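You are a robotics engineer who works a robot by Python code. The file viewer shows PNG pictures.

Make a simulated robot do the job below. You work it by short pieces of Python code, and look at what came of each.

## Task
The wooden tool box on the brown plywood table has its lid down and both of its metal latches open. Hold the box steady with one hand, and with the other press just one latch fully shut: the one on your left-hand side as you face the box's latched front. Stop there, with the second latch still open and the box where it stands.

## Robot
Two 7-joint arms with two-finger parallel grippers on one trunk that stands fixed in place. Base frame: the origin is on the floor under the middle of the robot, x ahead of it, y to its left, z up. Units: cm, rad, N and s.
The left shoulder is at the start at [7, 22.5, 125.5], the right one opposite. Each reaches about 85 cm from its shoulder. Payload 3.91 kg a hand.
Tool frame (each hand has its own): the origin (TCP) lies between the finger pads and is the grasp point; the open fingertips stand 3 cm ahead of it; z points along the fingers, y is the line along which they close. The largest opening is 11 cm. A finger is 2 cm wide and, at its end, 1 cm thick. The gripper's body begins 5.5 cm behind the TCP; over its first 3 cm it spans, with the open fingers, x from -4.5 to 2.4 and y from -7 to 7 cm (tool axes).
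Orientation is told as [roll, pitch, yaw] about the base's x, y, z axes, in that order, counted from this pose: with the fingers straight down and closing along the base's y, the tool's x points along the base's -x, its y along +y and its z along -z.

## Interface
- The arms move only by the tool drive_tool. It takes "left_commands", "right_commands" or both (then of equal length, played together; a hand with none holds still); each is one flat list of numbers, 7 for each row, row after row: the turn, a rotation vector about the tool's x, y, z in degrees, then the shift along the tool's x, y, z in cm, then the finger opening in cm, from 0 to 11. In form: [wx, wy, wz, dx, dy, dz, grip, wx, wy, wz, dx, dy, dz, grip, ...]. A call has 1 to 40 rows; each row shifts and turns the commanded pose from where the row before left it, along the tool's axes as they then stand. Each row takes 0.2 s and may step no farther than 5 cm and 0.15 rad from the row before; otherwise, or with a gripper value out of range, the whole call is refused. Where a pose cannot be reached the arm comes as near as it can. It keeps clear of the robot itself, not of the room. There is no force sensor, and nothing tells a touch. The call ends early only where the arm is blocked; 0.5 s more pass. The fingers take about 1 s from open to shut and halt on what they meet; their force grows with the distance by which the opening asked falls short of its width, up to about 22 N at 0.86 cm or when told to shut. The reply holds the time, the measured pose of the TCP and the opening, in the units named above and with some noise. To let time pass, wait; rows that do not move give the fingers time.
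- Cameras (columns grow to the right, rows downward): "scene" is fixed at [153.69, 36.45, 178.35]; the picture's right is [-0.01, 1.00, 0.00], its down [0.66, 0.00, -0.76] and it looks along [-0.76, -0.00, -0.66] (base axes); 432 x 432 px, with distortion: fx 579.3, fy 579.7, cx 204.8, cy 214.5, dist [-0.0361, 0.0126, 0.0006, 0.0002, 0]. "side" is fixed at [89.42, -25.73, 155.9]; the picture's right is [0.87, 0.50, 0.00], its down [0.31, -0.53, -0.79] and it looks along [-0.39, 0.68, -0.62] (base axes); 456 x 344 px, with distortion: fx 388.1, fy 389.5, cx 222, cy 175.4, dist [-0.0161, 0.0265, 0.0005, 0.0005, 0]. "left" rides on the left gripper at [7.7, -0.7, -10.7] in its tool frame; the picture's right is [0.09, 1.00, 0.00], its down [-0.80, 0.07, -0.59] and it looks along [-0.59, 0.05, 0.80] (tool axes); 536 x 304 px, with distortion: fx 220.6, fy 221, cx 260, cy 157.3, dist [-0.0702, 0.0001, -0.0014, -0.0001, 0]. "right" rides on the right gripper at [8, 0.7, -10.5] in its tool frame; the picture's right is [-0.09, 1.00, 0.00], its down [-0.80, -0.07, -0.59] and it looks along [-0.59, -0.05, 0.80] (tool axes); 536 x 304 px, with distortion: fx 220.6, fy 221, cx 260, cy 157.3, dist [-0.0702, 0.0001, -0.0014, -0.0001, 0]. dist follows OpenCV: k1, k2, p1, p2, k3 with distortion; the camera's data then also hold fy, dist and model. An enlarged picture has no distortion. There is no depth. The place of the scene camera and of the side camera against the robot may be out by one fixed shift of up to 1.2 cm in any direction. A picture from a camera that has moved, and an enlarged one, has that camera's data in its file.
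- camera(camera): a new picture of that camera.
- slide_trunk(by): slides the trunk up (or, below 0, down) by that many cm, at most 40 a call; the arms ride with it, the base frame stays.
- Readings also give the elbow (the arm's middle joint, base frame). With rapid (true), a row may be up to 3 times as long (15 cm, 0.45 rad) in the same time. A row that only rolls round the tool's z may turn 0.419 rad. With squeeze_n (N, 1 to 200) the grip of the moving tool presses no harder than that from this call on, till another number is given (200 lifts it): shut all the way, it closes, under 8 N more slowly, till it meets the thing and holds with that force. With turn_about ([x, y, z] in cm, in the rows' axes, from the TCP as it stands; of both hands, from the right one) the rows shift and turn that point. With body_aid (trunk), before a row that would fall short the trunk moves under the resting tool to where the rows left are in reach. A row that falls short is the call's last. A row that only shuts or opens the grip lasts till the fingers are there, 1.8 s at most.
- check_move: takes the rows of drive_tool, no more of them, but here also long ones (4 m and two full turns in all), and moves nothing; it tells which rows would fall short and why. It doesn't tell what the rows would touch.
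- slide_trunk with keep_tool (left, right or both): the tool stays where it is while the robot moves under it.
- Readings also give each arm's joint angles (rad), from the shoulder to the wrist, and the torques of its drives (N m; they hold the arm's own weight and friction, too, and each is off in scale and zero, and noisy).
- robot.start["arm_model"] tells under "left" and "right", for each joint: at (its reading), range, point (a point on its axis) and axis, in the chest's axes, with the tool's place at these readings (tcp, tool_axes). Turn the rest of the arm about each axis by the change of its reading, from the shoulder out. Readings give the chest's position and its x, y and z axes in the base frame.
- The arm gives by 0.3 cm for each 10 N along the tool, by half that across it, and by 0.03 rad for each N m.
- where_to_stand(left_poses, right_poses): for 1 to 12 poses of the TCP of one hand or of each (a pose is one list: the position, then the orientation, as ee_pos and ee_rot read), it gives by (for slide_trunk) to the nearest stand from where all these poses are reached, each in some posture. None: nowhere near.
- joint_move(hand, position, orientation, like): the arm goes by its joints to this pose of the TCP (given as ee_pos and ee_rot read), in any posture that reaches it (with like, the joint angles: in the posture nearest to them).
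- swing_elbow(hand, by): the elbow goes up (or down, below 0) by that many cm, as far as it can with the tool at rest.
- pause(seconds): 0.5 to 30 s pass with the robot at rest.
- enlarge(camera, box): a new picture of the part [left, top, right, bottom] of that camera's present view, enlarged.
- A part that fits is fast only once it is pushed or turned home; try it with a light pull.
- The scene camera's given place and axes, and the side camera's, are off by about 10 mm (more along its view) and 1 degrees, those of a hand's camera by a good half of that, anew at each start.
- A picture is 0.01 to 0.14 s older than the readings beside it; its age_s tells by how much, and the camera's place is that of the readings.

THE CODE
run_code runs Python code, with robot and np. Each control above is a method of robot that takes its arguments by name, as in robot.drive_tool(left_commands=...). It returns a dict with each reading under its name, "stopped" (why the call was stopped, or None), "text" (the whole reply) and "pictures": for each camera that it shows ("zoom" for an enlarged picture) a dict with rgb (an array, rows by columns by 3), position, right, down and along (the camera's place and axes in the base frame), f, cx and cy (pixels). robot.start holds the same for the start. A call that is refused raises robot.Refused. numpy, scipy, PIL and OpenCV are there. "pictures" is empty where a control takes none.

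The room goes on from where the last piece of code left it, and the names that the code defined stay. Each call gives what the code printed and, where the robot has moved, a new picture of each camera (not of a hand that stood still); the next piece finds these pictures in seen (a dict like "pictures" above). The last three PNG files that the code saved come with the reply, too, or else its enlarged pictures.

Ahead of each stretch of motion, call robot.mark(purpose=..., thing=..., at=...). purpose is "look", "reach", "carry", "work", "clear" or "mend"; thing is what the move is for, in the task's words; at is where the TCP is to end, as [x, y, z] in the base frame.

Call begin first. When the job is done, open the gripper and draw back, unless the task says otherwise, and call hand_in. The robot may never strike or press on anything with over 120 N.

Request:
begin()

```text
The code runs in /workdir/runs/start0.
clock: 0.0
left_ee_pos: [33.82, 44.37, 106.58]
left_ee_rot: [-0.001, 0.003, 0.001]
left_width: 11.0
left_joint angles: [0.318, 1.944, -0.29, 2.087, -1.431, 0.328, 1.997]
left_joint torques: [6.39, 12.95, 6.85, -2.17, 0.05, 0.01, 0.02]
left_elbow: [5.4, 50.65, 135.81]
right_ee_pos: [37.36, 3.33, 116.02]
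right_ee_rot: [-0.003, 0.0, 0.001]
right_width: 10.99
right_joint angles: [2.356, 0.162, -1.803, 1.843, -1.248, 0.716, -3.004]
right_joint torques: [12.47, 3.86, 5.43, -4.17, -0.05, 0.03, -0.15]
right_elbow: [28.47, -25.41, 145.92]
trunk travel left (down, up): [-75.0, 19.0]
chest position: [0.28, 0.27, 125.52]
chest axes: [[1.0, 0.0, -0.003], [0.0, 1.0, -0.0021], [0.003, 0.0021, 1.0]]
at 0 s; pictures: scene, right, left, side
```

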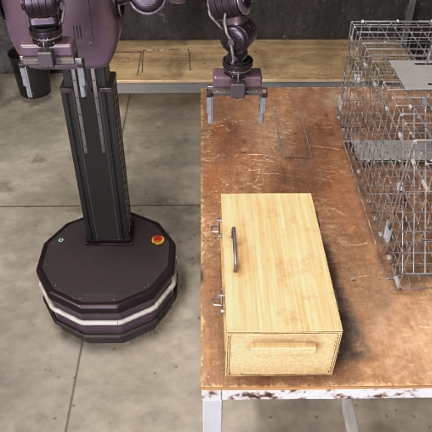

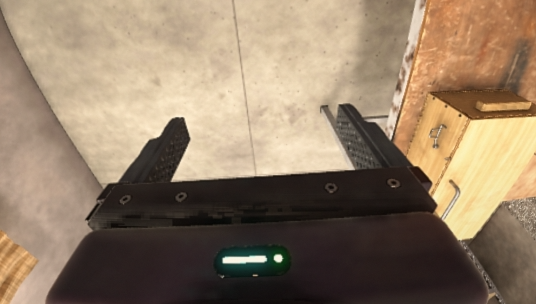

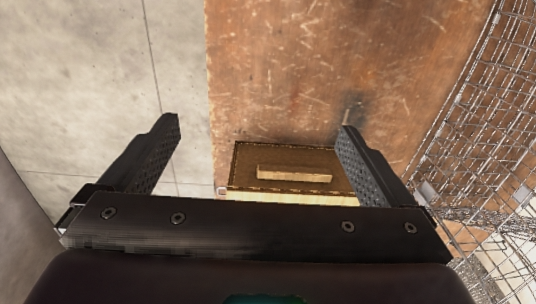

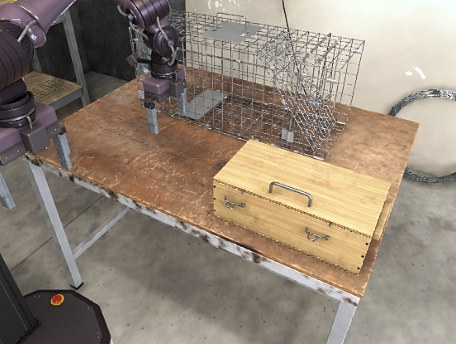

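```python
import json
print(robot.start.keys())
print(robot.start["arm_model"])
for k,v in robot.start["pictures"].items():
    print(k,{a:b for a,b in v.items() if a!='rgb'})
z1=robot.enlarge(camera="side",box=[200,130,400,280])
z2=robot.enlarge(camera="side",box=[205,175,265,235])
z3=robot.enlarge(camera="side",box=[288,205,348,265])
print(z3['text'])
```

```text
dict_keys(['stopped', 'text', 'clock', 'left_ee_pos', 'left_ee_rot', 'left_width', 'left_joint angles', 'left_joint torques', 'left_elbow', 'right_ee_pos', 'right_ee_rot', 'right_width', 'right_joint angles', 'right_joint torques', 'right_elbow', 'trunk travel left (down, up)', 'chest position', 'chest axes', 'pictures', 'arm_model'])
{'left': {'at': [0.31713, 1.9443, -0.2906, 2.08654, -1.43047, 0.3283, 1.99718], 'range': [[-1.15192, 2.96706], [-0.40143, 2.56563], [-2.56563, 2.56563], [0.03491, 2.51327], [-1.46608, 1.46608], [-2.00713, 2.00713], [-3.00197, 3.00197]], 'point': [[6.63, 15.24, 0.07], [6.63, 22.24, 0.09], [5.6, 30.61, 3.22], [5.17, 50.35, 10.63], [32.19, 41.59, 7.59], [33.22, 43.81, 0.51], [33.25, 43.83, -4.99]], 'axis': [[0.0, -1.0, -0.0021], [0.9492, -0.0007, 0.3147], [0.1148, -0.9303, -0.3483], [0.0088, 0.3516, -0.9361], [-0.39, -0.8608, -0.327], [-0.9105, 0.4135, -0.0027], [-0.0044, -0.0032, 1.0]], 'slides': [False, False, False, False, False, False, False], 'tcp': [33.31, 43.88, -18.49], 'tool_axes': [[-1.0, 0.0, -0.0044], [0.0, 1.0, 0.0032], [0.0044, 0.0032, -1.0]]}, 'right': {'at': [2.35637, 0.16179, -1.80345, 1.84324, -1.24843, 0.71628, -3.00371], 'range': [[-1.15192, 2.96706], [-0.40143, 2.56563], [-2.56563, 2.56563], [0.03491, 2.51327], [-1.46608, 1.46608], [-2.00713, 2.00713], [-3.00197, 3.00197]], 'point': [[6.63, -15.76, 0.01], [6.63, -22.76, -0.01], [12.89, -24.23, 6.29], [28.05, -25.72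, 20.88], [31.72, 2.1, 15.49], [36.63, 2.79, 9.86], [36.66, 2.81, 4.36]], 'axis': [[0.0, -1.0, -0.0021], [0.7093, 0.0015, -0.7049], [0.6957, -0.1625, 0.6997], [-0.664, 0.226, 0.7127], [0.7437, 0.1019, 0.6607], [-0.1376, 0.9905, 0.0022], [0.0051, 0.0029, -1.0]], 'slides': [False, False, False, False, False, False, False], 'tcp': [36.72, 2.84, -9.14], 'tool_axes': [[-1.0, -0.0002, -0.0051], [-0.0002, 1.0, 0.0029], [0.0051, 0.0029, -1.0]]}}
scene {'position': array([153.69,  36.45, 178.35]), 'right': array([-0.0057,  1.    ,  0.    ]), 'down': array([ 0.6551,  0.0037, -0.7556]), 'along': array([-0.7555, -0.0043, -0.6551]), 'f': 579.3, 'cx': 204.8, 'cy': 214.5, 'fy': 579.7, 'dist': array([-0.0361,  0.0126,  0.0006,  0.0002,  0.    ]), 'model': 'radial', 'age_s': 0.055}
right {'position': array([ 29.61,   4.13, 126.57]), 'right': array([ 0.088 ,  0.9961, -0.0016]), 'down': array([ 0.8011, -0.0698,  0.5945]), 'along': array([ 0.5921, -0.0536, -0.804 ]), 'f': 220.6, 'cx': 260.0, 'cy': 157.3, 'fy': 221.0, 'dist': array([-0.0702,  0.0001, -0.0014, -0.0001,  0.    ]), 'model': 'radial', 'age_s': 0.046}
left {'position': array([ 26.35,  43.55, 117.43]), 'right': array([-8.810e-02,  9.961e-01, -1.000e-04]), 'down': array([0.8025, 0.071 , 0.5925]), 'along': array([ 0.5902,  0.0521, -0.8055]), 'f': 220.6, 'cx': 260.0, 'cy': 157.3, 'fy': 221.0, 'dist': array([-0.0702,  0.0001, -0.0014, -0.0001,  0.    ]), 'model': 'radial', 'age_s': 0.043}
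side {'position': array([ 89.42, -25.73, 155.9 ]), 'right': array([0.8662, 0.4997, 0.    ]), 'down': array([ 0.3075, -0.533 , -0.7883]), 'along': array([-0.3938,  0.6828, -0.6154]), 'f': 388.1, 'cx': 222.0, 'cy': 175.4, 'fy': 389.5, 'dist': array([-0.0161,  0.0265,  0.0005,  0.0005,  0.    ]), 'model': 'radial', 'age_s': 0.069}
5.79 times; it has an f, cx and cy of its own
at 0 s; pictures: 002_zoom.png, 003_zoom.png, 004_zoom.png
```

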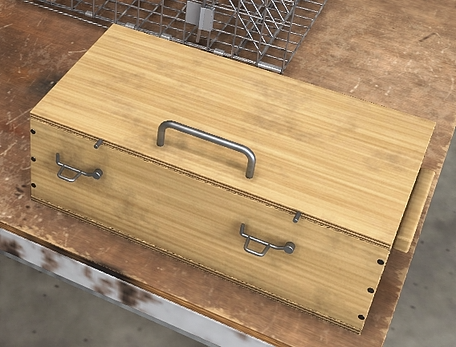

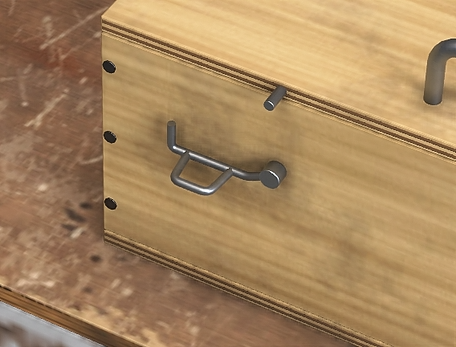

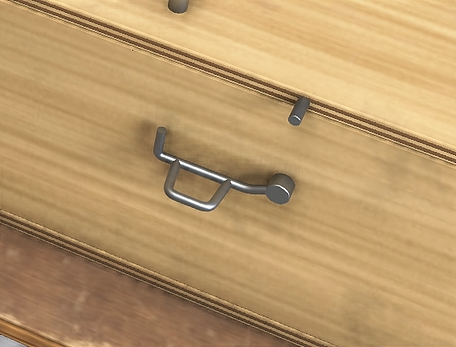

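```python
s1=robot.enlarge(camera="scene",box=[190,195,262,267])
s2=robot.enlarge(camera="scene",box=[190,265,262,337])
s3=robot.enlarge(camera="scene",box=[180,180,390,390])
for z in (z1,z2,z3,s1,s2,s3):
    print({a:b for a,b in z['pictures']['zoom'].items() if a!='rgb'}, z['pictures']['zoom']['rgb'].shape)
```

```text
{'position': array([ 89.42, -25.73, 155.9 ]), 'right': array([0.8662, 0.4997, 0.    ]), 'down': array([ 0.3075, -0.533 , -0.7883]), 'along': array([-0.3938,  0.6828, -0.6154]), 'f': 883.5, 'cx': 50.1, 'cy': 106.2, 'age_s': 0.069} (347, 456, 3)
{'position': array([ 89.42, -25.73, 155.9 ]), 'right': array([0.8662, 0.4997, 0.    ]), 'down': array([ 0.3075, -0.533 , -0.7883]), 'along': array([-0.3938,  0.6828, -0.6154]), 'f': 2250.4, 'cx': 152.5, 'cy': 2.3, 'age_s': 0.069} (347, 456, 3)
{'position': array([ 89.42, -25.73, 155.9 ]), 'right': array([0.8662, 0.4997, 0.    ]), 'down': array([ 0.3075, -0.533 , -0.7883]), 'along': array([-0.3938,  0.6828, -0.6154]), 'f': 2247.2, 'cx': -328.5, 'cy': -170.9, 'age_s': 0.069} (347, 456, 3)
{'position': array([153.69,  36.45, 178.35]), 'right': array([-0.0057,  1.    ,  0.    ]), 'down': array([ 0.6551,  0.0037, -0.7556]), 'along': array([-0.7555, -0.0043, -0.6551]), 'f': 3473.2, 'cx': 88.8, 'cy': 117.0, 'age_s': 0.055} (432, 432, 3)
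{'position': array([153.69,  36.45, 178.35]), 'right': array([-0.0057,  1.    ,  0.    ]), 'down': array([ 0.6551,  0.0037, -0.7556]), 'along': array([-0.7555, -0.0043, -0.6551]), 'f': 3469.2, 'cx': 88.8, 'cy': -302.4, 'age_s': 0.055} (432, 432, 3)
{'position': array([153.69,  36.45, 178.35]), 'right': array([-0.0057,  1.    ,  0.    ]), 'down': array([ 0.6551,  0.0037, -0.7556]), 'along': array([-0.7555, -0.0043, -0.6551]), 'f': 1184.8, 'cx': 50.8, 'cy': 70.9, 'age_s': 0.055} (432, 432, 3)
at 0 s; pictures: 005_zoom.png, 006_zoom.png, 007_zoom.png
```

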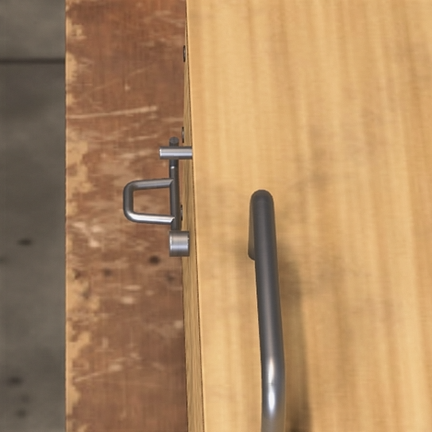

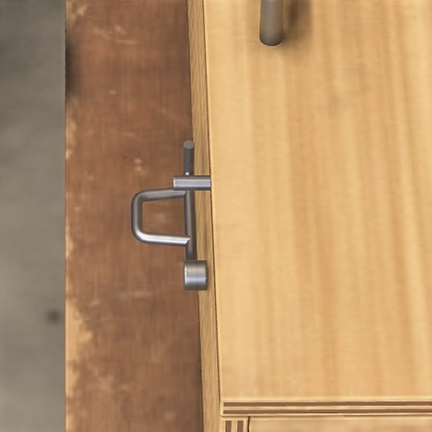

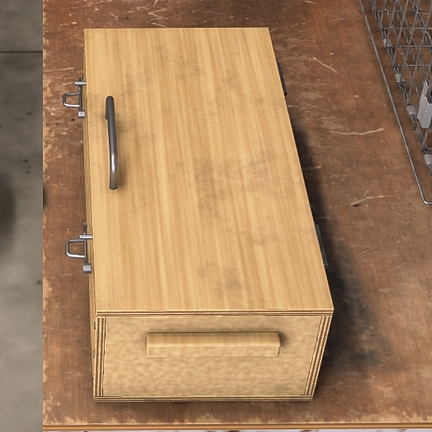

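```python
import cv2
from PIL import Image
from scipy.spatial.transform import Rotation as Rot
def ray(p,uv):
    u,v=uv
    if 'dist' in p and p.get('dist') is not None:
        K=np.array([[p['f'],0,p['cx']],[0,p.get('fy',p['f']),p['cy']],[0,0,1]])
        x,y=cv2.undistortPoints(np.array([[[u,v]]],float),K,np.array(p['dist'],float))[0,0]
    else:
        x=(u-p['cx'])/p['f'];y=(v-p['cy'])/p['f']
    d=np.array(p['along'])+x*np.array(p['right'])+y*np.array(p['down'])
    return np.array(p['position'],float),d/np.linalg.norm(d)
def tri(*obs):
    A=np.zeros((3,3));b=np.zeros(3);rs=[ray(p,uv) for p,uv in obs]
    for o,d in rs:
        M=np.eye(3)-np.outer(d,d);A+=M;b+=M@o
    X=np.linalg.solve(A,b)
    return X.round(2),[round(float(np.linalg.norm(np.cross(X-o,d))),2) for o,d in rs]
def proj(p,X):
    X=np.atleast_2d(X)-np.array(p['position'])
    c=np.stack([X@p['right'],X@p['down'],X@p['along']],1)
    x=c[:,0]/c[:,2];y=c[:,1]/c[:,2]
    if p.get('dist') is not None:
        k1,k2,p1,p2,k3=p['dist'];r2=x*x+y*y
        r=1+k1*r2+k2*r2**2+k3*r2**3
        x,y=x*r+2*p1*x*y+p2*(r2+2*x*x),y*r+p1*(r2+2*y*y)+2*p2*x*y
    return np.stack([p['f']*x+p['cx'],p.get('fy',p['f'])*y+p['cy']],1)
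Z=lambda r:r['pictures']['zoom']
print('lid corners')
print('FL',tri((Z(z1),(30,113)),(Z(s3),(85,29))))
print('BL',tri((Z(z1),(109,25)),(Z(s3),(268,27))))
print('BR',tri((Z(z1),(435,121)),(Z(s3),(334,310))))
print('FR',tri((Z(z1),(391,245)),(Z(s3),(96,311))))
print('FR bottom',tri((Z(z1),(360,334)),(Z(s3),(93,401))))
print('L pivot face',tri((Z(z2),(270,179)),(Z(s1),(169,244))))
print('L pin tip',tri((Z(z2),(268,105)),(Z(s1),(160,154))))
print('L hook tip',tri((Z(z2),(171,124)),(Z(s1),(174,140))))
print('L loop a',tri((Z(z2),(175,180)),(Z(s1),(128,186))))
print('L loop b',tri((Z(z2),(210,192)),(Z(s1),(128,217))))
print('R pivot face',tri((Z(z3),(278,193)),(Z(s2),(185,276))))
print('R pin tip',tri((Z(z3),(294,120)),(Z(s2),(174,184))))
print('R hook tip',tri((Z(z3),(161,131)),(Z(s2),(189,144))))
print('R loop a',tri((Z(z3),(168,195)),(Z(s2),(137,197))))
print('R loop b',tri((Z(z3),(211,208)),(Z(s2),(137,236))))
g1=robot.enlarge(camera="scene",box=[190,50,280,140])
g2=robot.enlarge(camera="side",box=[120,60,210,150])
g3=robot.enlarge(camera="right",box=[400,80,536,240])
```

```text
lid corners
FL (array([49.16, 39.84, 94.45]), [0.36, 0.36])
BL (array([48.46, 60.62, 94.27]), [0.36, 0.36])
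BR (array([88.49, 61.08, 94.45]), [0.27, 0.27])
FR (array([88.61, 40.15, 94.2 ]), [0.2, 0.2])
FR bottom (array([88.65, 40.27, 80.59]), [0.3, 0.3])
L pivot face (array([58.08, 39.08, 89.66]), [0.41, 0.41])
L pin tip (array([58.04, 38.67, 94.14]), [0.42, 0.42])
L hook tip (array([53.02, 39.31, 90.42]), [0.42, 0.42])
L loop a (array([54.22, 37.54, 89.07]), [0.39, 0.39])
L loop b (array([55.97, 37.55, 89.11]), [0.43, 0.43])
R pivot face (array([79.79, 39.33, 89.48]), [0.3, 0.3])
R pin tip (array([79.79, 38.88, 93.99]), [0.27, 0.27])
R hook tip (array([74.73, 39.52, 90.24]), [0.28, 0.28])
R loop a (array([75.87, 37.76, 88.79]), [0.25, 0.25])
R loop b (array([77.65, 37.77, 88.94]), [0.29, 0.29])
at 0 s; pictures: 008_zoom.png, 009_zoom.png, 010_zoom.png
```

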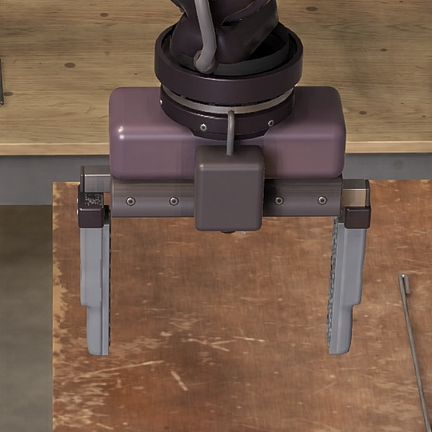

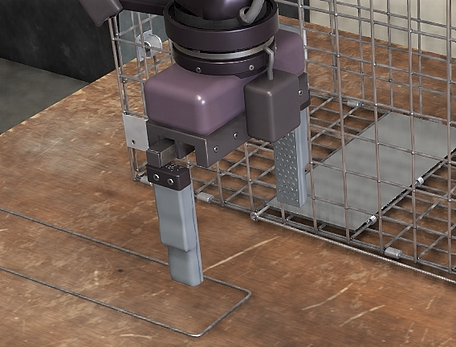

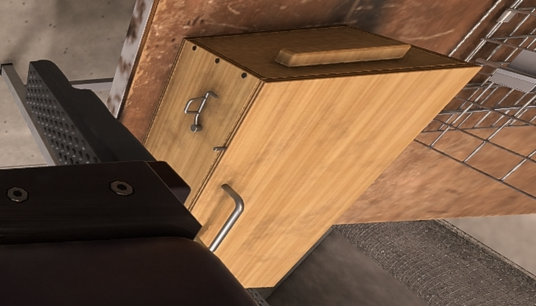

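```python
print('near inner +x',tri((Z(g1),(107,355)),(Z(g2),(203,282))))
print('far inner +x',tri((Z(g1),(330,353)),(Z(g2),(300,208))))
T=np.array([33.82,44.37,106.58])
for dy in(-5.5,5.5):
  for dx in (-1,1):
    P=T+[dx,dy,-3];print(P,proj(Z(g1),P).round(1),proj(Z(g2),P).round(1))
print('right cam')
for n,P in dict(FL=[49.16,39.84,94.45],BL=[48.46,60.62,94.27],piv=[58.08,39.08,89.66],pin=[58.04,38.67,94.14],tip=[53.02,39.31,90.42],FLb=[49.16,39.84,80.6]).items():
    print(n,proj(Z(g3),P).round(1))
g4=robot.enlarge(camera="left",box=[200,120,380,220])
for n,P in dict(FL=[49.16,39.84,94.45],BL=[48.46,60.62,94.27],FLb=[49.16,39.84,80.6],BLb=[48.46,60.62,80.6]).items():
    print(n,proj(Z(g4),P).round(1))
g5=robot.enlarge(camera="right",box=[415,115,465,165])
```

```text
near inner +x (array([ 34.78,  37.67, 104.46]), [0.45, 0.45])
far inner +x (array([ 34.69,  48.8 , 104.51]), [0.41, 0.41])
[ 32.82  38.87 103.58] [[132.4 340.6]] [[194.2 283.7]]
[ 34.82  38.87 103.58] [[132.8 361.8]] [[218.7 291.8]]
[ 32.82  49.87 103.58] [[349.4 341.2]] [[289.7 212.4]]
[ 34.82  49.87 103.58] [[352.2 362.5]] [[313.1 219.4]]
right cam
FL [[271.1  87.4]]
BL [[497.2  63.4]]
piv [[195.9 133.4]]
pin [[218.  154.9]]
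tip [[219.8 101.5]]
FLb [[183.5  39.7]]
FL [[ 61.5 203.9]]
BL [[473.  217.5]]
FLb [[91.4 58. ]]
BLb [[398.2  72.3]]
at 0 s; pictures: 011_zoom.png, 012_zoom.png
```

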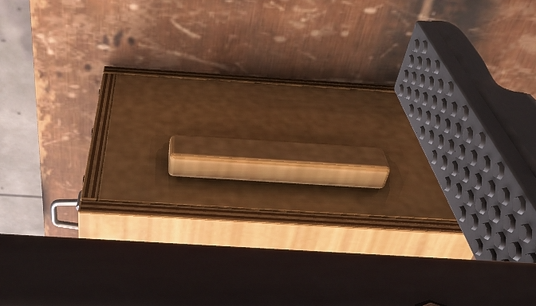

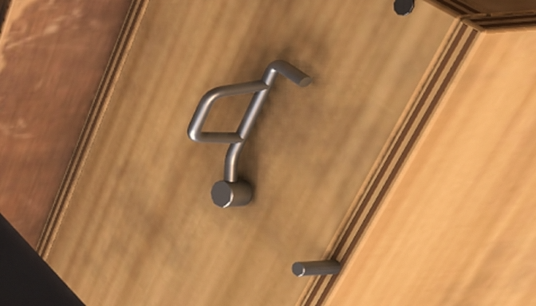

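```python
h1=robot.enlarge(camera="side",box=[255,165,325,215])
h2=robot.enlarge(camera="scene",box=[10,50,110,120])
h3=robot.enlarge(camera="side",box=[0,120,110,220])
```

```text
at 0 s; pictures: 013_zoom.png, 014_zoom.png, 015_zoom.png
```

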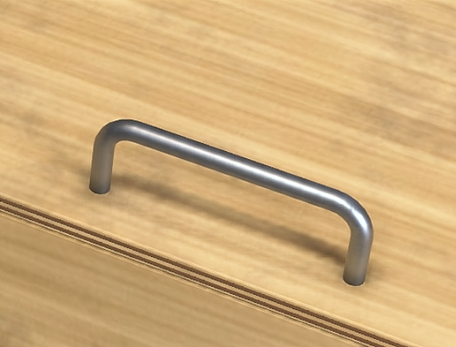

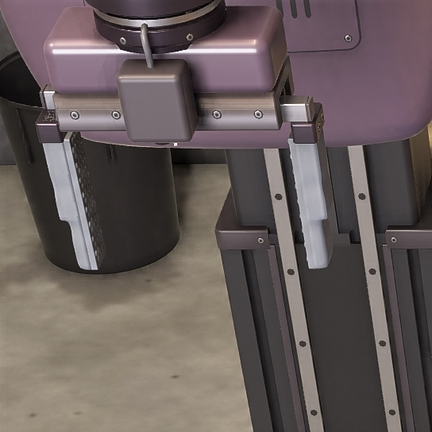

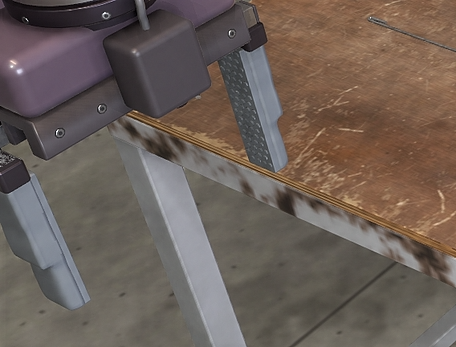

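```python
h4=robot.enlarge(camera="right",box=[150,80,380,200])
h5=robot.enlarge(camera="left",box=[145,80,375,200])
h6=robot.enlarge(camera="scene",box=[200,214,272,286])
```

```text
at 0 s; pictures: 016_zoom.png, 017_zoom.png, 018_zoom.png
```

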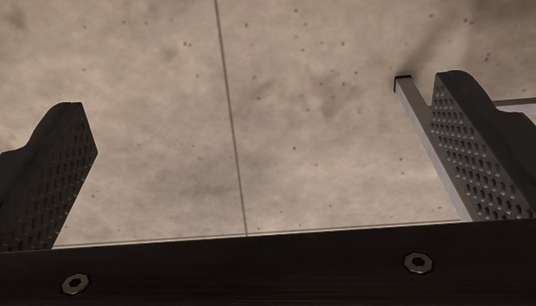

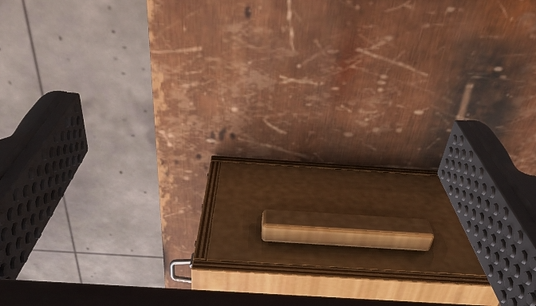

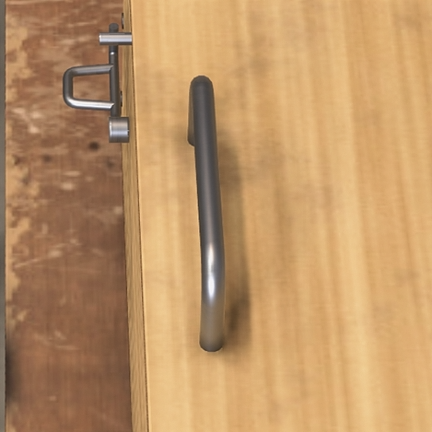

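```python
from scipy.optimize import least_squares
R0=np.diag([-1.,1,-1])
def Rof(rpy): return Rot.from_euler('xyz',rpy).as_matrix()@R0
def rpyof(R): return Rot.from_matrix(R@R0.T).as_euler('xyz')
st=robot.start
LP,LR=np.array(st['left_ee_pos']),Rof(st['left_ee_rot'])
RP,RR=np.array(st['right_ee_pos']),Rof(st['right_ee_rot'])
cams=['scene','side','left','right']
def corr(p,e):
    # e: shift and turn in camera's own axes
    B=np.stack([p['right'],p['down'],p['along']],1)
    U,_,Vt=np.linalg.svd(B);B=U@Vt
    q=dict(p);q['position']=np.array(p['position'])+B@e[:3]
    B2=B@Rot.from_rotvec(e[3:]).as_matrix()
    q['right'],q['down'],q['along']=B2.T
    return q
fing=[('scene',g1,LP,LR,-1,-5.5,(107,355)),('scene',g1,LP,LR,-1,5.5,(330,353)),
('side',g2,LP,LR,-1,-5.5,(203,282)),('side',g2,LP,LR,-1,5.5,(300,208)),('side',g2,LP,LR,1,5.5,(277,201)),
('left',h5,LP,LR,1,-5.5,(79,94)),('left',h5,LP,LR,-1,-5.5,(87,150)),('left',h5,LP,LR,1,5.5,(456,121)),('left',h5,LP,LR,-1,5.5,(438,175)),
('scene',h2,RP,RR,-1,-5.5,(97,269)),('scene',h2,RP,RR,-1,5.5,(309,268)),
('side',h3,RP,RR,-1,-5.5,(89,300)),('side',h3,RP,RR,-1,5.5,(274,173)),('side',h3,RP,RR,1,5.5,(248,161)),
('right',h4,RP,RR,1,-5.5,(81,102)),('right',h4,RP,RR,-1,-5.5,(98,154)),('right',h4,RP,RR,1,5.5,(437,72)),('right',h4,RP,RR,-1,5.5,(431,126))]
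pts={
'FL':[('side',z1,(30,113)),('scene',s3,(85,29)),('right',g3,(265,81)),('left',g4,(78,210))],
'BL':[('side',z1,(109,25)),('scene',s3,(268,27)),('right',g3,(481,66))],
'BR':[('side',z1,(435,121)),('scene',s3,(334,310))],
'FR':[('side',z1,(391,245)),('scene',s3,(96,311))],
'FRb':[('side',z1,(360,334)),('scene',s3,(93,401))],
'FLb':[('side',z2,(105,240)),('right',g3,(184,39)),('left',g4,(105,66))],
'piv':[('side',z2,(270,179)),('scene',s1,(169,244)),('right',g5,(221,194))],
'pin':[('side',z2,(268,105)),('scene',s1,(160,154)),('right',g5,(298,269))],
'tip':[('side',z2,(171,124)),('scene',s1,(174,140)),('right',g5,(305,81))],
'la':[('side',z2,(176,180)),('scene',s1,(129,187)),('right',g5,(212,94))],
'lb':[('side',z2,(209,191)),('scene',s1,(129,216)),('right',g5,(194,135))],
'ba':[('side',z2,(187,154)),('scene',s1,(174,184)),('right',g5,(265,87))],
'bb':[('side',z2,(231,171)),('scene',s1,(175,220)),('right',g5,(241,138))],
'Rpiv':[('side',z3,(278,193)),('scene',s2,(185,276))],
'Rpin':[('side',z3,(294,120)),('scene',s2,(174,184))],
'hA':[('side',h1,(100,188)),('scene',h6,(199,139))],
'hB':[('side',h1,(354,279)),('scene',h6,(211,344))],
}
names=list(pts)
X0=np.array([tri(*[(Z(r),uv) for c,r,uv in pts[n]])[0] for n in names])
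def unpack(v): return {c:v[6*i:6*i+6] for i,c in enumerate(cams)},v[24],v[25],dict(zip(names,v[26:].reshape(-1,3)))
def res(v):
    E,w,tz,P=unpack(v);r=[]
    for c in cams:
        s=(0.8,0.012) if c in('scene','side') else (0.4,0.008)
        r+=list(E[c][:3]/s[0])+list(E[c][3:]/s[1])
    r+=[(w-0.9)/0.2,(tz-3)/0.05]
    for c,rr,Pp,Rr,sx,y,uv in fing:
        r+=list((proj(corr(Z(rr),E[c]),Pp+Rr@[sx*w,y,tz])[0]-uv)/2.0)
    for n in names:
        for c,rr,uv in pts[n]:
            r+=list((proj(corr(Z(rr),E[c]),P[n])[0]-uv)/1.5)
    zt=np.mean([P[k][2] for k in('FL','BL','BR','FR','hA','hB')])
    r+=[(P[k][2]-zt)/0.05 for k in('FL','BL','BR','FR','hA','hB')]
    r+=[(P['piv'][2]-P['Rpiv'][2])/0.03,(P['pin'][2]-P['Rpin'][2])/0.03,(P['FRb'][2]-P['FLb'][2])/0.1]
    r+=list((P['FL'][:2]-P['FLb'][:2])/0.08)+list((P['FR'][:2]-P['FRb'][:2])/0.08)
    return np.array(r)
v0=np.r_[np.zeros(24),0.9,3,X0.ravel()]
sol=least_squares(res,v0,loss='soft_l1')
E,w,tz,P=unpack(sol.x)
print(w,tz,np.abs(res(sol.x)).max(),np.sqrt(np.mean(res(sol.x)**2)))
for c in cams: print(c,E[c].round(3))
for n in names: print(n,P[n].round(2))
print(res(sol.x)[26:].round(1))
```

```text
0.9481659100395184 2.9975796176238725 1.8473105160558863 0.5355052784994467
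scene [ 0.155  1.034 -0.485  0.005  0.006  0.007]
side [ 0.142  0.301  0.33  -0.004  0.007 -0.002]
left [ 0.258 -0.462  0.497 -0.002 -0.007  0.002]
right [-0.28   0.739 -0.393  0.002  0.005 -0.002]
FL [49.56 40.65 93.77]
BL [49.34 61.41 93.8 ]
BR [89.28 61.69 93.8 ]
FR [89.35 40.65 93.79]
FRb [89.36 40.66 80.15]
FLb [49.59 40.69 80.16]
piv [58.52 39.81 88.9 ]
pin [58.49 39.4  93.41]
tip [53.44 40.08 89.66]
la [54.6  38.37 88.25]
lb [56.26 38.37 88.29]
ba [54.39 40.08 88.29]
bb [56.5  40.09 88.28]
Rpiv [80.42 39.88 88.89]
Rpin [80.39 39.44 93.41]
hA [64.43 42.82 93.82]
hB [74.4  42.81 93.81]
[ 1.7 -0.2 -0.7  0.4  0.5 -1.1 -0.4 -0.1 -0.1  0.   0.  -0.3  0.5 -0.1
 -0.   0.4 -0.1 -0.3  0.1 -0.3 -1.6  0.1  0.5 -0.7 -0.2  0.4 -0.2  0.8
  0.1 -0.3 -0.2 -0.5  0.3  0.3 -0.5  0.9  0.1 -0.6 -0.3  0.1  1.2  1.
 -0.   0.2  1.7 -0.7 -0.7  0.  -0.  -0.6  0.1  0.6  0.2 -0.4  0.6 -0.8
 -0.2  0.  -0.1  0.1 -0.2 -0.3 -0.2 -0.  -0.2 -0.5 -0.4  0.  -0.2  0.4
  0.2 -0.1  0.1  0.2  0.6  0.8 -0.1 -0.3  0.2 -0.3  0.1  0.2 -0.3  0.1
  0.3 -0.  -0.9 -0.4  0.4  0.3 -0.3  0.3 -0.6  0.5  0.8 -0.2 -0.1  0.4
  1.7  0.4 -0.3 -0.6  0.  -0.4  0.3 -0.3  0.1 -0.2 -0.4 -0.1  0.1  0.1
  0.  -0.1  0.2 -0.2 -0.1 -0.1 -0.6 -0.3  0.1  1.2 -0.4 -0.2  0.   0.7
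 -0.6 -0.   0.  -0.2  0.4  0.3  0.   0.1 -0.1 -0.3 -0.4 -0.2 -0.2]
at 0 s; pictures: none, as the robot has not moved
```

```python
def onplane(p,uv,ax,val):
    o,d=ray(p,uv);return o+d*(val-o[ax])/d[ax]
print('bar',onplane(corr(Z(h1),E['side']),(230,163),1,42.82))
AM=st['arm_model']
def fk(h,q,chest=np.array([0.28,0.27,125.52]),all=False):
    m=AM[h];R=np.eye(3);t=np.zeros(3);ps=[]
    for i in range(7):
        a=np.array(m['axis'][i]);a=a/np.linalg.norm(a);p=np.array(m['point'][i])
        ps.append(R@p+t)
        Ri=Rot.from_rotvec(a*(q[i]-m['at'][i])).as_matrix()
        t=t+R@(p-Ri@p);R=R@Ri
    C=np.array(st['chest axes']).T
    pos=C@(R@np.array(m['tcp'])+t)+chest;Rt=C@R@np.array(m['tool_axes']).T
    if all: return pos,Rt,np.array([C@p+chest for p in ps])
    return pos,Rt
print(fk('right',st['right_joint angles']),fk('left',st['left_joint angles']))
def Rax(x,z):
    z=np.array(z,float);z/=np.linalg.norm(z);x=np.array(x,float);x-=z*(x@z);x/=np.linalg.norm(x)
    return np.stack([x,np.cross(z,x),z],1)
def pose(p,R): return [float(a) for a in p]+[float(a) for a in rpyof(R)]
Ry=lambda d:Rot.from_euler('y',d,degrees=True).as_matrix()
Rz=lambda d:Rot.from_euler('z',d,degrees=True).as_matrix()
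Rx=lambda d:Rot.from_euler('x',d,degrees=True).as_matrix()
for yaw in (0,10,20,30):
  for name,Ra,Rb in (('roll',Rax([-1,0,0],[0,1,0]),Rax([0,0,1],[0,1,0])),('top',Rax([0,0,1],[0,1,0]),Rax([0,0,1],[0,1,0]))):
    Ra=Rz(-yaw)@Ra;Rb=Rz(-yaw)@Rb
    pa=np.array([55.5,39.6,86.5])-3*Ra[:,2];pb=np.array([57.2,39.6,92])-3*Rb[:,2]
    r=robot.where_to_stand(right_poses=[pose(pa,Ra),pose(pb,Rb)])
    print(yaw,name,r['text'])
for pit in (0,15,30,45):
    R=Ry(-pit)@R0
    print(pit,R[:,2],robot.where_to_stand(left_poses=[pose([68,42.8,97],R)])['text'])
```

```text
bar [69.26639954 42.82       97.06884643]
(array([ 36.97609383,   3.11340859, 116.27178491]), array([[-1.00001504e+00, -7.58086633e-04,  2.08971067e-03],
       [-7.75458792e-04,  1.00000455e+00,  1.78121532e-03],
       [-2.09049925e-03,  1.78062626e-03, -1.00002015e+00]])) (array([ 33.55029557,  44.09786251, 106.86675357]), array([[-1.00001118e+00,  7.48838742e-04,  2.33617183e-03],
       [ 7.31652370e-04,  1.00000611e+00,  1.36575881e-03],
       [-2.33515872e-03,  1.36748975e-03, -1.00001784e+00]]))
code8:29: UserWarning: Gimbal lock detected. Setting third angle to zero since it is not possible to uniquely determine all angles.
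  r=robot.where_to_stand(right_poses=[pose(pa,Ra),pose(pb,Rb)])
0 roll by: None
0 top by: None
10 roll by: -30.0
10 top by: -30.0
20 roll by: -30.0
20 top by: -30.0
30 roll by: -30.0
30 top by: -30.0
0 [ 0.  0. -1.] by: None
15 [ 0.25881905  0.         -0.96592583] by: -10.0
30 [ 0.5        0.        -0.8660254] by: -10.0
45 [ 0.70710678  0.         -0.70710678] by: -10.0
at 0 s; pictures: scene, side
```

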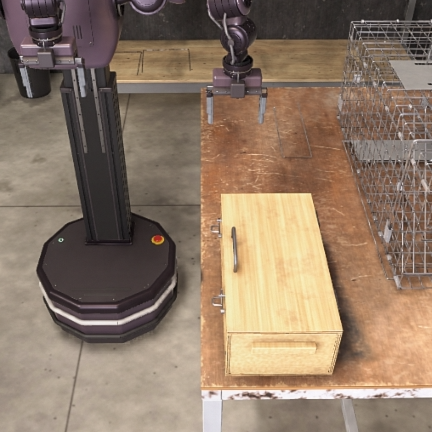

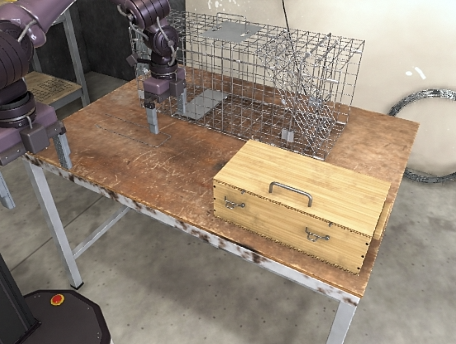

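```python
import warnings;warnings.filterwarnings('ignore')
def ik(h,p,R,q0,dz,wreg=0.02,marg=0.02):
    rg=np.array(AM[h]['range']);ch=np.array([0.28+0.3,0.27+0.25,125.52+dz-0.27])
    q0=np.clip(q0,rg[:,0]+marg+1e-4,rg[:,1]-marg-1e-4)
    def f(q):
        a,B=fk(h,q,ch)
        return np.r_[a-p,20*Rot.from_matrix(B@R.T).as_rotvec(),wreg*(q-q0)]
    s=least_squares(f,q0,bounds=(rg[:,0]+marg,rg[:,1]-marg))
    return s.x,np.linalg.norm(s.fun[:6]),fk(h,s.x,ch,True)[2]
rng=np.random.default_rng(0)
qR=np.array(st['right_joint angles']);qL=np.array(st['left_joint angles'])
for dz in(-25,-32):
  for yaw in (15,20,25):
    Rb=Rz(-yaw)@Rax([0,0,1],[0,1,0])
    for tipp in ([54.7,39.6,86.3],[57.2,39.6,92]):
        q,e,ps=ik('right',np.array(tipp)-3*Rb[:,2],Rb,qR,dz)
        print(dz,yaw,q.round(2),round(e,2),ps[3].round(0))
  for pit in (20,30):
    q,e,ps=ik('left',np.array([68,42.8,97.2]),Ry(-pit)@R0,qL,dz)
    print('  L',dz,pit,q.round(2),round(e,2),ps[3].round(0))
```

```text
-25 15 [ 1.03 -0.24 -1.21  0.99 -0.19  0.11 -2.28] 0.0 [ 32. -13.  86.]
-25 15 [ 1.16 -0.26 -1.15  0.93 -0.26  0.12 -2.2 ] 0.0 [ 34. -13.  90.]
-25 20 [ 1.   -0.23 -1.24  1.06 -0.1  -0.   -2.27] 0.0 [ 32. -14.  85.]
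-25 20 [ 1.14 -0.25 -1.19  1.01 -0.18 -0.01 -2.18] 0.0 [ 33. -13.  89.]
-25 25 [ 0.99 -0.23 -1.29  1.1  -0.   -0.11 -2.27] 0.0 [ 32. -14.  85.]
-25 25 [ 1.12 -0.25 -1.23  1.06 -0.09 -0.13 -2.17] 0.0 [ 33. -13.  88.]
  L -25 20 [-1.05  2.55  1.15  0.63 -1.45  0.34  1.61] 1.17 [ 30.  38. 112.]
  L -25 30 [-0.69  2.55  0.4   1.11 -0.76  0.65  2.19] 0.0 [ 25.  39. 119.]
-32 15 [ 1.16 -0.22 -1.19  1.07 -0.24  0.03 -2.15] 0.0 [ 34. -14.  82.]
-32 15 [ 1.29 -0.26 -1.12  0.96 -0.32  0.06 -2.08] 0.0 [ 35. -13.  86.]
-32 20 [ 1.14 -0.21 -1.23  1.14 -0.15 -0.09 -2.13] 0.0 [ 34. -14.  82.]
-32 20 [ 1.28 -0.25 -1.16  1.04 -0.24 -0.07 -2.06] 0.0 [ 35. -13.  86.]
-32 25 [ 1.14 -0.21 -1.27  1.18 -0.07 -0.21 -2.13] 0.0 [ 34. -14.  82.]
-32 25 [ 1.27 -0.24 -1.2   1.1  -0.17 -0.19 -2.04] 0.0 [ 35. -13.  85.]
  L -32 20 [-0.9   2.55  1.07  0.68 -1.45  0.4   1.64] 3.06 [ 28.  38. 108.]
  L -32 30 [-0.95  2.55  1.2   0.61 -1.44  0.3   1.59] 0.25 [ 29.  38. 108.]
at 0 s; pictures: none, as the robot has not moved
```

```python
for yaw in (10,15,20,30,40):
  Rb=Rz(-yaw)@Rax([0,0,1],[0,1,0])
  rp=[pose(np.array(t)-3*Rb[:,2],Rb) for t in ([54.5,39.6,86.0],[57.5,39.6,92.2])]
  print(yaw,'R only',robot.where_to_stand(right_poses=rp)['text'],[robot.where_to_stand(right_poses=[a])['text'] for a in rp])
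  for pit in (25,30,35):
    lp=[pose([67.5,42.8,z],Ry(-pit)@R0) for z in (97,103)]
    print('   ',pit,robot.where_to_stand(left_poses=lp,right_poses=rp)['text'])
```

```text
10 R only by: -30.0 ['by: -40.0', 'by: -30.0']
    25 by: -30.0
    30 by: -30.0
    35 by: -30.0
15 R only by: -30.0 ['by: -40.0', 'by: -30.0']
    25 by: -20.0
    30 by: -20.0
    35 by: -20.0
20 R only by: -30.0 ['by: -40.0', 'by: -30.0']
    25 by: -20.0
    30 by: -20.0
    35 by: -20.0
30 R only by: -30.0 ['by: -40.0', 'by: -30.0']
    25 by: -20.0
    30 by: -20.0
    35 by: -20.0
40 R only by: -30.0 ['by: -40.0', 'by: -30.0']
    25 by: -20.0
    30 by: -20.0
    35 by: -20.0
at 0 s; pictures: scene, side
```

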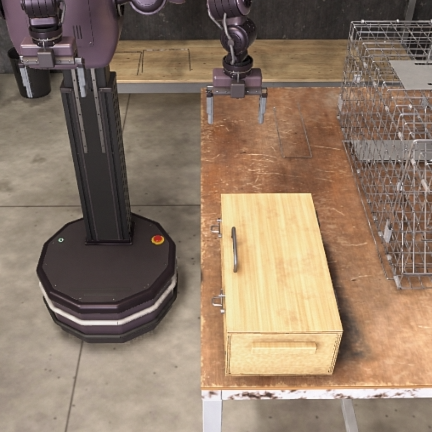

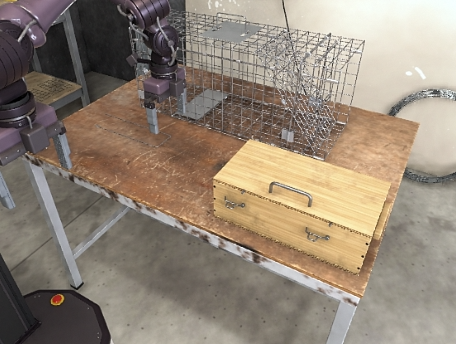

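```python
from scipy.spatial.transform import Slerp
def rows_from(p0,Ra,poses,grips):
    out=[];p=np.array(p0,float);R=Ra
    for (pn,Rn),g in zip(poses,grips):
        out+=list(np.degrees(Rot.from_matrix(R.T@Rn).as_rotvec()))+list(R.T@(np.array(pn)-p))+[g]
        p,R=np.array(pn,float),Rn
    return [float(a) for a in out]
def ease(n): 
    t=np.arange(1,n+1)/n;return 0.5*t+0.5*(3*t*t-2*t**3)
def bez(C,t):
    C=[np.array(c,float) for c in C]
    while len(C)>1: C=[a+(b-a)*t for a,b in zip(C[:-1],C[1:])]
    return C[0]
def path(C,Ra,Rb,n):
    s=Slerp([0,1],Rot.from_matrix([Ra,Rb]))
    return [(bez(C,t),s(min(t,1)).as_matrix()) for t in ease(n)]
q=qL.copy()
for dz in range(0,-25,-4):
    q,e,ps=ik('left',LP,R0,q,dz);print('keep',dz,q.round(2),round(e,2),ps[3].round(0))
RL=Ry(-32)@R0
RRt=Rz(-18)@Rax([0,0,1],[0,1,0])
n=20
pl=path([LP,[56,43,106.6]],LR,RL,n)
pr=path([RP,[47,20,112]],RR,RRt,n)
q=qL.copy()
for p,R in pl[1::3]:
    q,e,ps=ik('left',p,R,q,0);print('L',q.round(2),round(e,2),ps[3].round(0))
for dz in range(0,-25,-4):
    q,e,ps=ik('left',p,R,q,dz);print('keep',dz,q.round(2),round(e,2),ps[3].round(0))
q=qR.copy()
for p,R in pr[1::3]:
    q,e,ps=ik('right',p,R,q,0);print('R',q.round(2),round(e,2),ps[3].round(0))
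r=robot.check_move(left_commands=rows_from(LP,LR,pl,np.linspace(11,5,n)),right_commands=rows_from(RP,RR,pr,np.linspace(11,0,n)))
print(r['text'])
```

```text
keep 0 [ 0.32  1.94 -0.29  2.09 -1.43  0.33  2.  ] 0.0 [  6.  51. 136.]
keep -4 [ 0.29  2.05 -0.2   2.07 -1.45  0.45  1.98] 0.0 [  5.  50. 135.]
keep -8 [ 0.27  2.16 -0.14  2.04 -1.45  0.58  1.96] 0.0 [  5.  48. 134.]
keep -12 [ 0.25  2.28 -0.09  1.99 -1.45  0.71  1.91] 0.0 [  4.  46. 133.]
keep -16 [ 0.23  2.42 -0.07  1.93 -1.45  0.84  1.84] 0.0 [  4.  43. 131.]
keep -20 [ 0.21  2.55 -0.08  1.85 -1.45  0.97  1.76] 0.19 [  4.  40. 130.]
keep -24 [ 0.28  2.55 -0.07  1.82 -1.45  0.98  1.76] 2.51 [  2.  40. 126.]
L [ 0.28  1.92 -0.24  2.06 -1.42  0.31  2.  ] 0.0 [  6.  51. 135.]
L [ 0.18  1.89 -0.14  2.02 -1.37  0.26  2.02] 0.0 [  8.  51. 135.]
L [ 0.03  1.9  -0.02  1.98 -1.26  0.21  2.04] 0.0 [  9.  51. 135.]
L [-0.13  1.92  0.09  1.92 -1.11  0.17  2.06] 0.0 [ 11.  51. 135.]
L [-0.27  1.96  0.18  1.87 -0.97  0.13  2.08] 0.0 [ 12.  50. 136.]
L [-0.39  2.    0.24  1.82 -0.84  0.1   2.1 ] 0.0 [ 14.  50. 136.]
L [-0.47  2.02  0.28  1.78 -0.75  0.08  2.11] 0.0 [ 15.  50. 137.]
keep 0 [-0.47  2.02  0.28  1.78 -0.75  0.08  2.11] 0.0 [ 15.  50. 137.]
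keep -4 [-0.39  2.04  0.29  1.77 -0.84  0.14  2.12] 0.0 [ 14.  49. 134.]
keep -8 [-0.32  2.08  0.32  1.75 -0.91  0.21  2.12] 0.0 [ 14.  49. 131.]
keep -12 [-0.27  2.13  0.34  1.71 -0.97  0.29  2.12] 0.0 [ 13.  48. 129.]
keep -16 [-0.24  2.18  0.37  1.65 -1.02  0.37  2.11] 0.0 [ 13.  47. 126.]
keep -20 [-0.22  2.25  0.4   1.58 -1.06  0.46  2.09] 0.0 [ 13.  46. 124.]
keep -24 [-0.21  2.32  0.41  1.49 -1.1   0.55  2.06] 0.0 [ 13.  44. 121.]
R [ 2.29  0.2  -1.79  1.81 -1.21  0.72 -2.93] 0.0 [ 30. -26. 145.]
R [ 2.12  0.3  -1.73  1.77 -1.1   0.69 -2.75] 0.0 [ 32. -29. 140.]
R [ 1.9   0.42 -1.63  1.77 -0.92  0.59 -2.51] 0.0 [ 34. -33. 134.]
R [ 1.64  0.52 -1.54  1.81 -0.68  0.42 -2.28] 0.0 [ 34. -35. 127.]
R [ 1.39  0.54 -1.47  1.85 -0.42  0.21 -2.13] 0.0 [ 34. -36. 121.]
R [ 1.18  0.5  -1.43  1.85 -0.18  0.02 -2.06] 0.0 [ 33. -35. 115.]
R [ 1.04  0.43 -1.42  1.83  0.01 -0.11 -2.06] 0.0 [ 32. -33. 111.]
every row is in reach
at 0 s; pictures: scene, side
```

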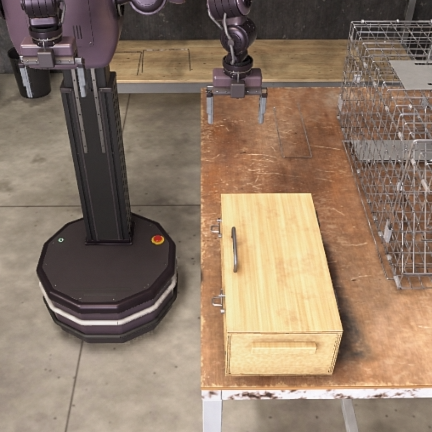

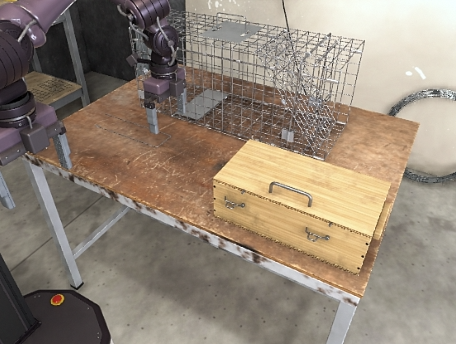

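```python
n=18
pl=path([LP,[61.7,42.8,106.6]],LR,RL,n)
pr=path([RP,[49.5,24.5,109.5]],RR,RRt,n)
lc=rows_from(LP,LR,pl,np.linspace(11,5,n));rc=rows_from(RP,RR,pr,np.linspace(10.5,0,n))
a=np.array(rc).reshape(-1,7);print(np.radians(np.linalg.norm(a[:,:3],axis=1)).max(),np.linalg.norm(a[:,3:6],axis=1).max())
c=robot.check_move(left_commands=lc,right_commands=rc);print(c['text'])
if 'every row is in reach' in c['text']:
    robot.mark(purpose="reach",thing="wooden tool box (lid handle, to hold it steady)",at=[61.7,42.8,106.6])
    r=robot.drive_tool(left_commands=lc,right_commands=rc);print(r['text'])
```

```text
0.15841660323658405 1.7498234614739887
every row is in reach
Traceback (most recent call last):
  File "code12", line 10, in <module>
    r=robot.drive_tool(left_commands=lc,right_commands=rc);print(r['text'])
Refused: row 7 steps farther than a row can; nothing moved
at 0 s; pictures: scene, side
```

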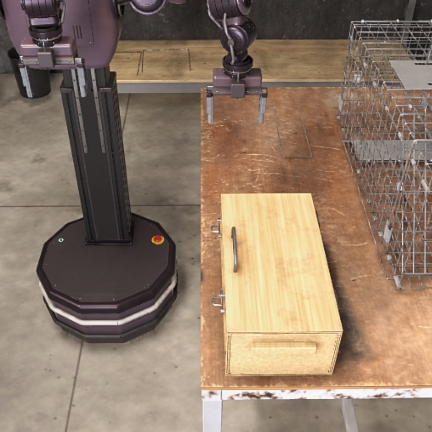

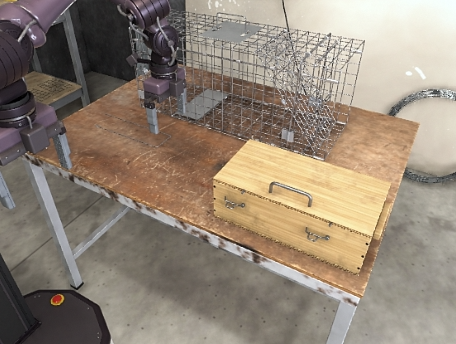

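```python
n=20
pl=path([LP,[61.7,42.8,106.6]],LR,RL,n)
pr=path([RP,[49.5,24.5,109.5]],RR,RRt,n)
lc=rows_from(LP,LR,pl,np.linspace(11,5,n));rc=rows_from(RP,RR,pr,np.linspace(10.5,0,n))
robot.mark(purpose="reach",thing="wooden tool box (lid handle, to hold it steady)",at=[61.7,42.8,106.6])
r=robot.drive_tool(left_commands=lc,right_commands=rc);print(r['text'])
```

```text
clock: 5.3
left_ee_pos: [61.62, 42.78, 106.8]
left_ee_rot: [-0.006, -0.561, 0.006]
left_width: 5.02
left_joint angles: [-0.688, 2.19, 0.386, 1.585, -0.646, 0.175, 2.176]
left_joint torques: [14.1, 10.15, 7.84, -4.12, 0.98, -0.21, 0.03]
left_elbow: [19.51, 46.35, 138.26]
right_ee_pos: [49.46, 24.5, 109.71]
right_ee_rot: [-2.26, 1.566, 2.14]
right_width: 0.0
right_joint angles: [1.045, 0.264, -1.463, 1.62, 0.052, -0.054, -2.077]
right_joint torques: [15.88, -2.34, 8.47, 5.59, 1.66, 0.42, -0.14]
right_elbow: [32.58, -28.35, 110.75]
left joints allow a turn about the tool's z of: [5.411, -1.047]
right joints allow a turn about the tool's z of: [3.316, -1.745]
trunk travel left (down, up): [-75.0, 19.0]
chest position: [0.52, 0.09, 125.52]
chest axes: [[1.0, 0.0, -0.004], [0.0, 1.0, -0.0019], [0.004, 0.0019, 1.0]]
at 5 s; pictures: scene, right, left, side
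```

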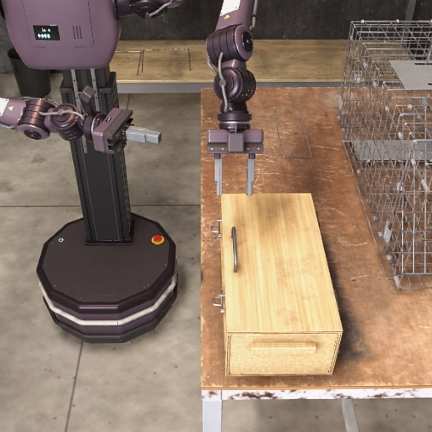

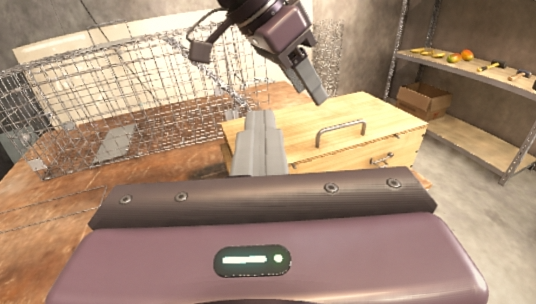

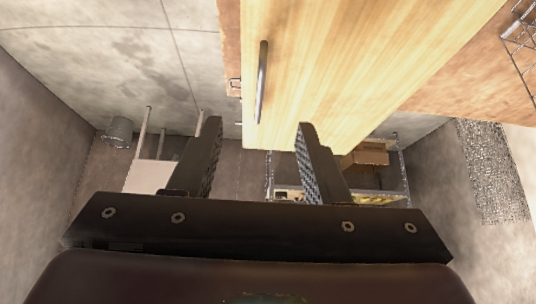

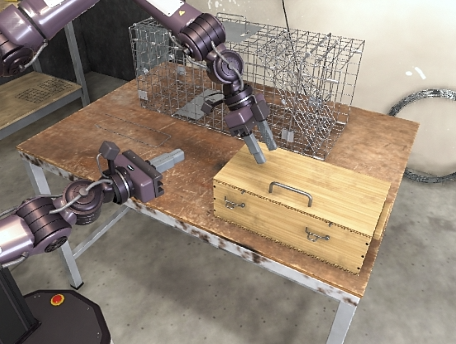

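```python
q=np.array(r['left_joint angles']);ok=True
for dz in range(0,-25,-4):
    q,e,ps=ik('left',np.array([61.7,42.8,106.6]),RL,q,dz);print('keep',dz,q.round(2),round(e,2),ps[3].round(0));ok&=e<0.1
q,e,ps=ik('left',np.array([67.5,42.8,97.2]),RL,q,-22);print(q.round(2),e)
A1={k:dict(v) for k,v in seen.items()};r1=r
if ok:
    robot.mark(purpose="reach",thing="left latch",at=[49.5,24.5,87.5])
    r=robot.slide_trunk(by=-22,keep_tool="left");print(r['text'])
```

```text
keep 0 [-0.71  2.2   0.39  1.57 -0.64  0.18  2.18] 0.0 [ 21.  46. 138.]
keep -4 [-0.62  2.22  0.4   1.56 -0.71  0.24  2.18] 0.0 [ 20.  46. 135.]
keep -8 [-0.55  2.25  0.4   1.54 -0.78  0.31  2.17] 0.0 [ 19.  46. 133.]
keep -12 [-0.5   2.29  0.42  1.5  -0.84  0.38  2.16] 0.0 [ 19.  45. 130.]
keep -16 [-0.46  2.34  0.42  1.44 -0.89  0.46  2.14] 0.0 [ 18.  44. 128.]
keep -20 [-0.43  2.39  0.43  1.36 -0.94  0.55  2.12] 0.0 [ 18.  43. 125.]
keep -24 [-0.41  2.46  0.43  1.27 -0.98  0.65  2.09] 0.0 [ 18.  41. 122.]
[-0.7   2.44  0.48  1.22 -0.77  0.5   2.17] 7.166151190790984e-06
clock: 9.0
left_ee_pos: [61.58, 42.75, 106.72]
left_ee_rot: [-0.004, -0.56, 0.004]
left_width: 5.02
left_joint angles: [-0.394, 2.428, 0.412, 1.333, -0.949, 0.6, 2.115]
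left_joint torques: [13.84, 9.73, 6.24, -5.14, 0.93, -0.32, 0.05]
left_elbow: [17.47, 41.43, 124.43]
right_ee_pos: [49.42, 24.47, 87.79]
right_ee_rot: [-2.254, 1.565, 2.146]
right_width: 0.0
right_joint angles: [1.051, 0.262, -1.466, 1.616, 0.054, -0.054, -2.073]
right_joint torques: [15.35, -2.42, 8.06, 4.93, 1.82, 0.58, -0.22]
right_elbow: [33.0, -28.27, 89.1]
trunk travel left (down, up): [-53.0, 41.0]
chest position: [0.5, 0.15, 103.55]
chest axes: [[1.0, 0.0, -0.0043], [0.0, 1.0, -0.0018], [0.0043, 0.0018, 1.0]]
at 9 s; pictures: scene, right, side
```

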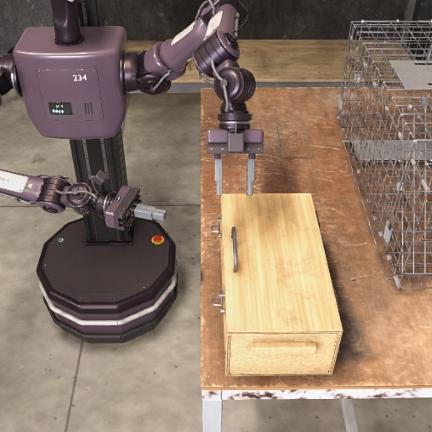

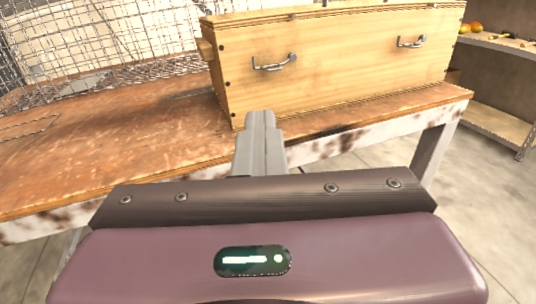

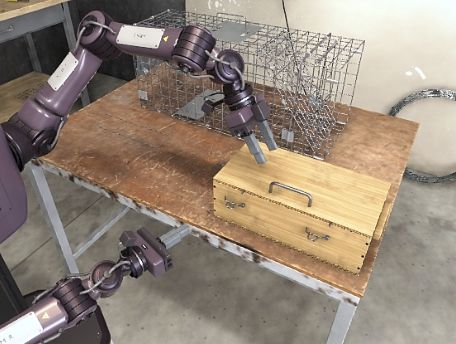

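```python
from PIL import ImageDraw
def overlay(p,cam,pts3,fn,scale=2):
    q=corr(p,E[cam]);im=Image.fromarray(p['rgb']).resize((p['rgb'].shape[1]*scale,p['rgb'].shape[0]*scale),Image.LANCZOS);d=ImageDraw.Draw(im)
    for n,X in pts3.items():
        u,v=(proj(q,X)[0]+0.5)*scale-0.5
        d.ellipse([u-3,v-3,u+3,v+3],outline=(255,0,0));d.text((u+5,v-12),n,fill=(0,0,255))
    im.save(fn)
k1=robot.enlarge(camera="right",box=[200,0,340,80])
overlay(Z(k1),'right',P,'o1.png')
k2=robot.enlarge(camera="left",box=[170,30,350,160])
PP=dict(P);PP['bar1']=np.array([66,42.82,97.07]);PP['bar2']=np.array([73,42.82,97.07])
overlay(Z(k2),'left',PP,'o2.png')
k3=robot.enlarge(camera="right",box=[215,100,305,180])
Image.fromarray(Z(k3)['rgb']).save('o3.png')
```

```text
at 9 s; pictures: o1.png, o2.png, o3.png
```

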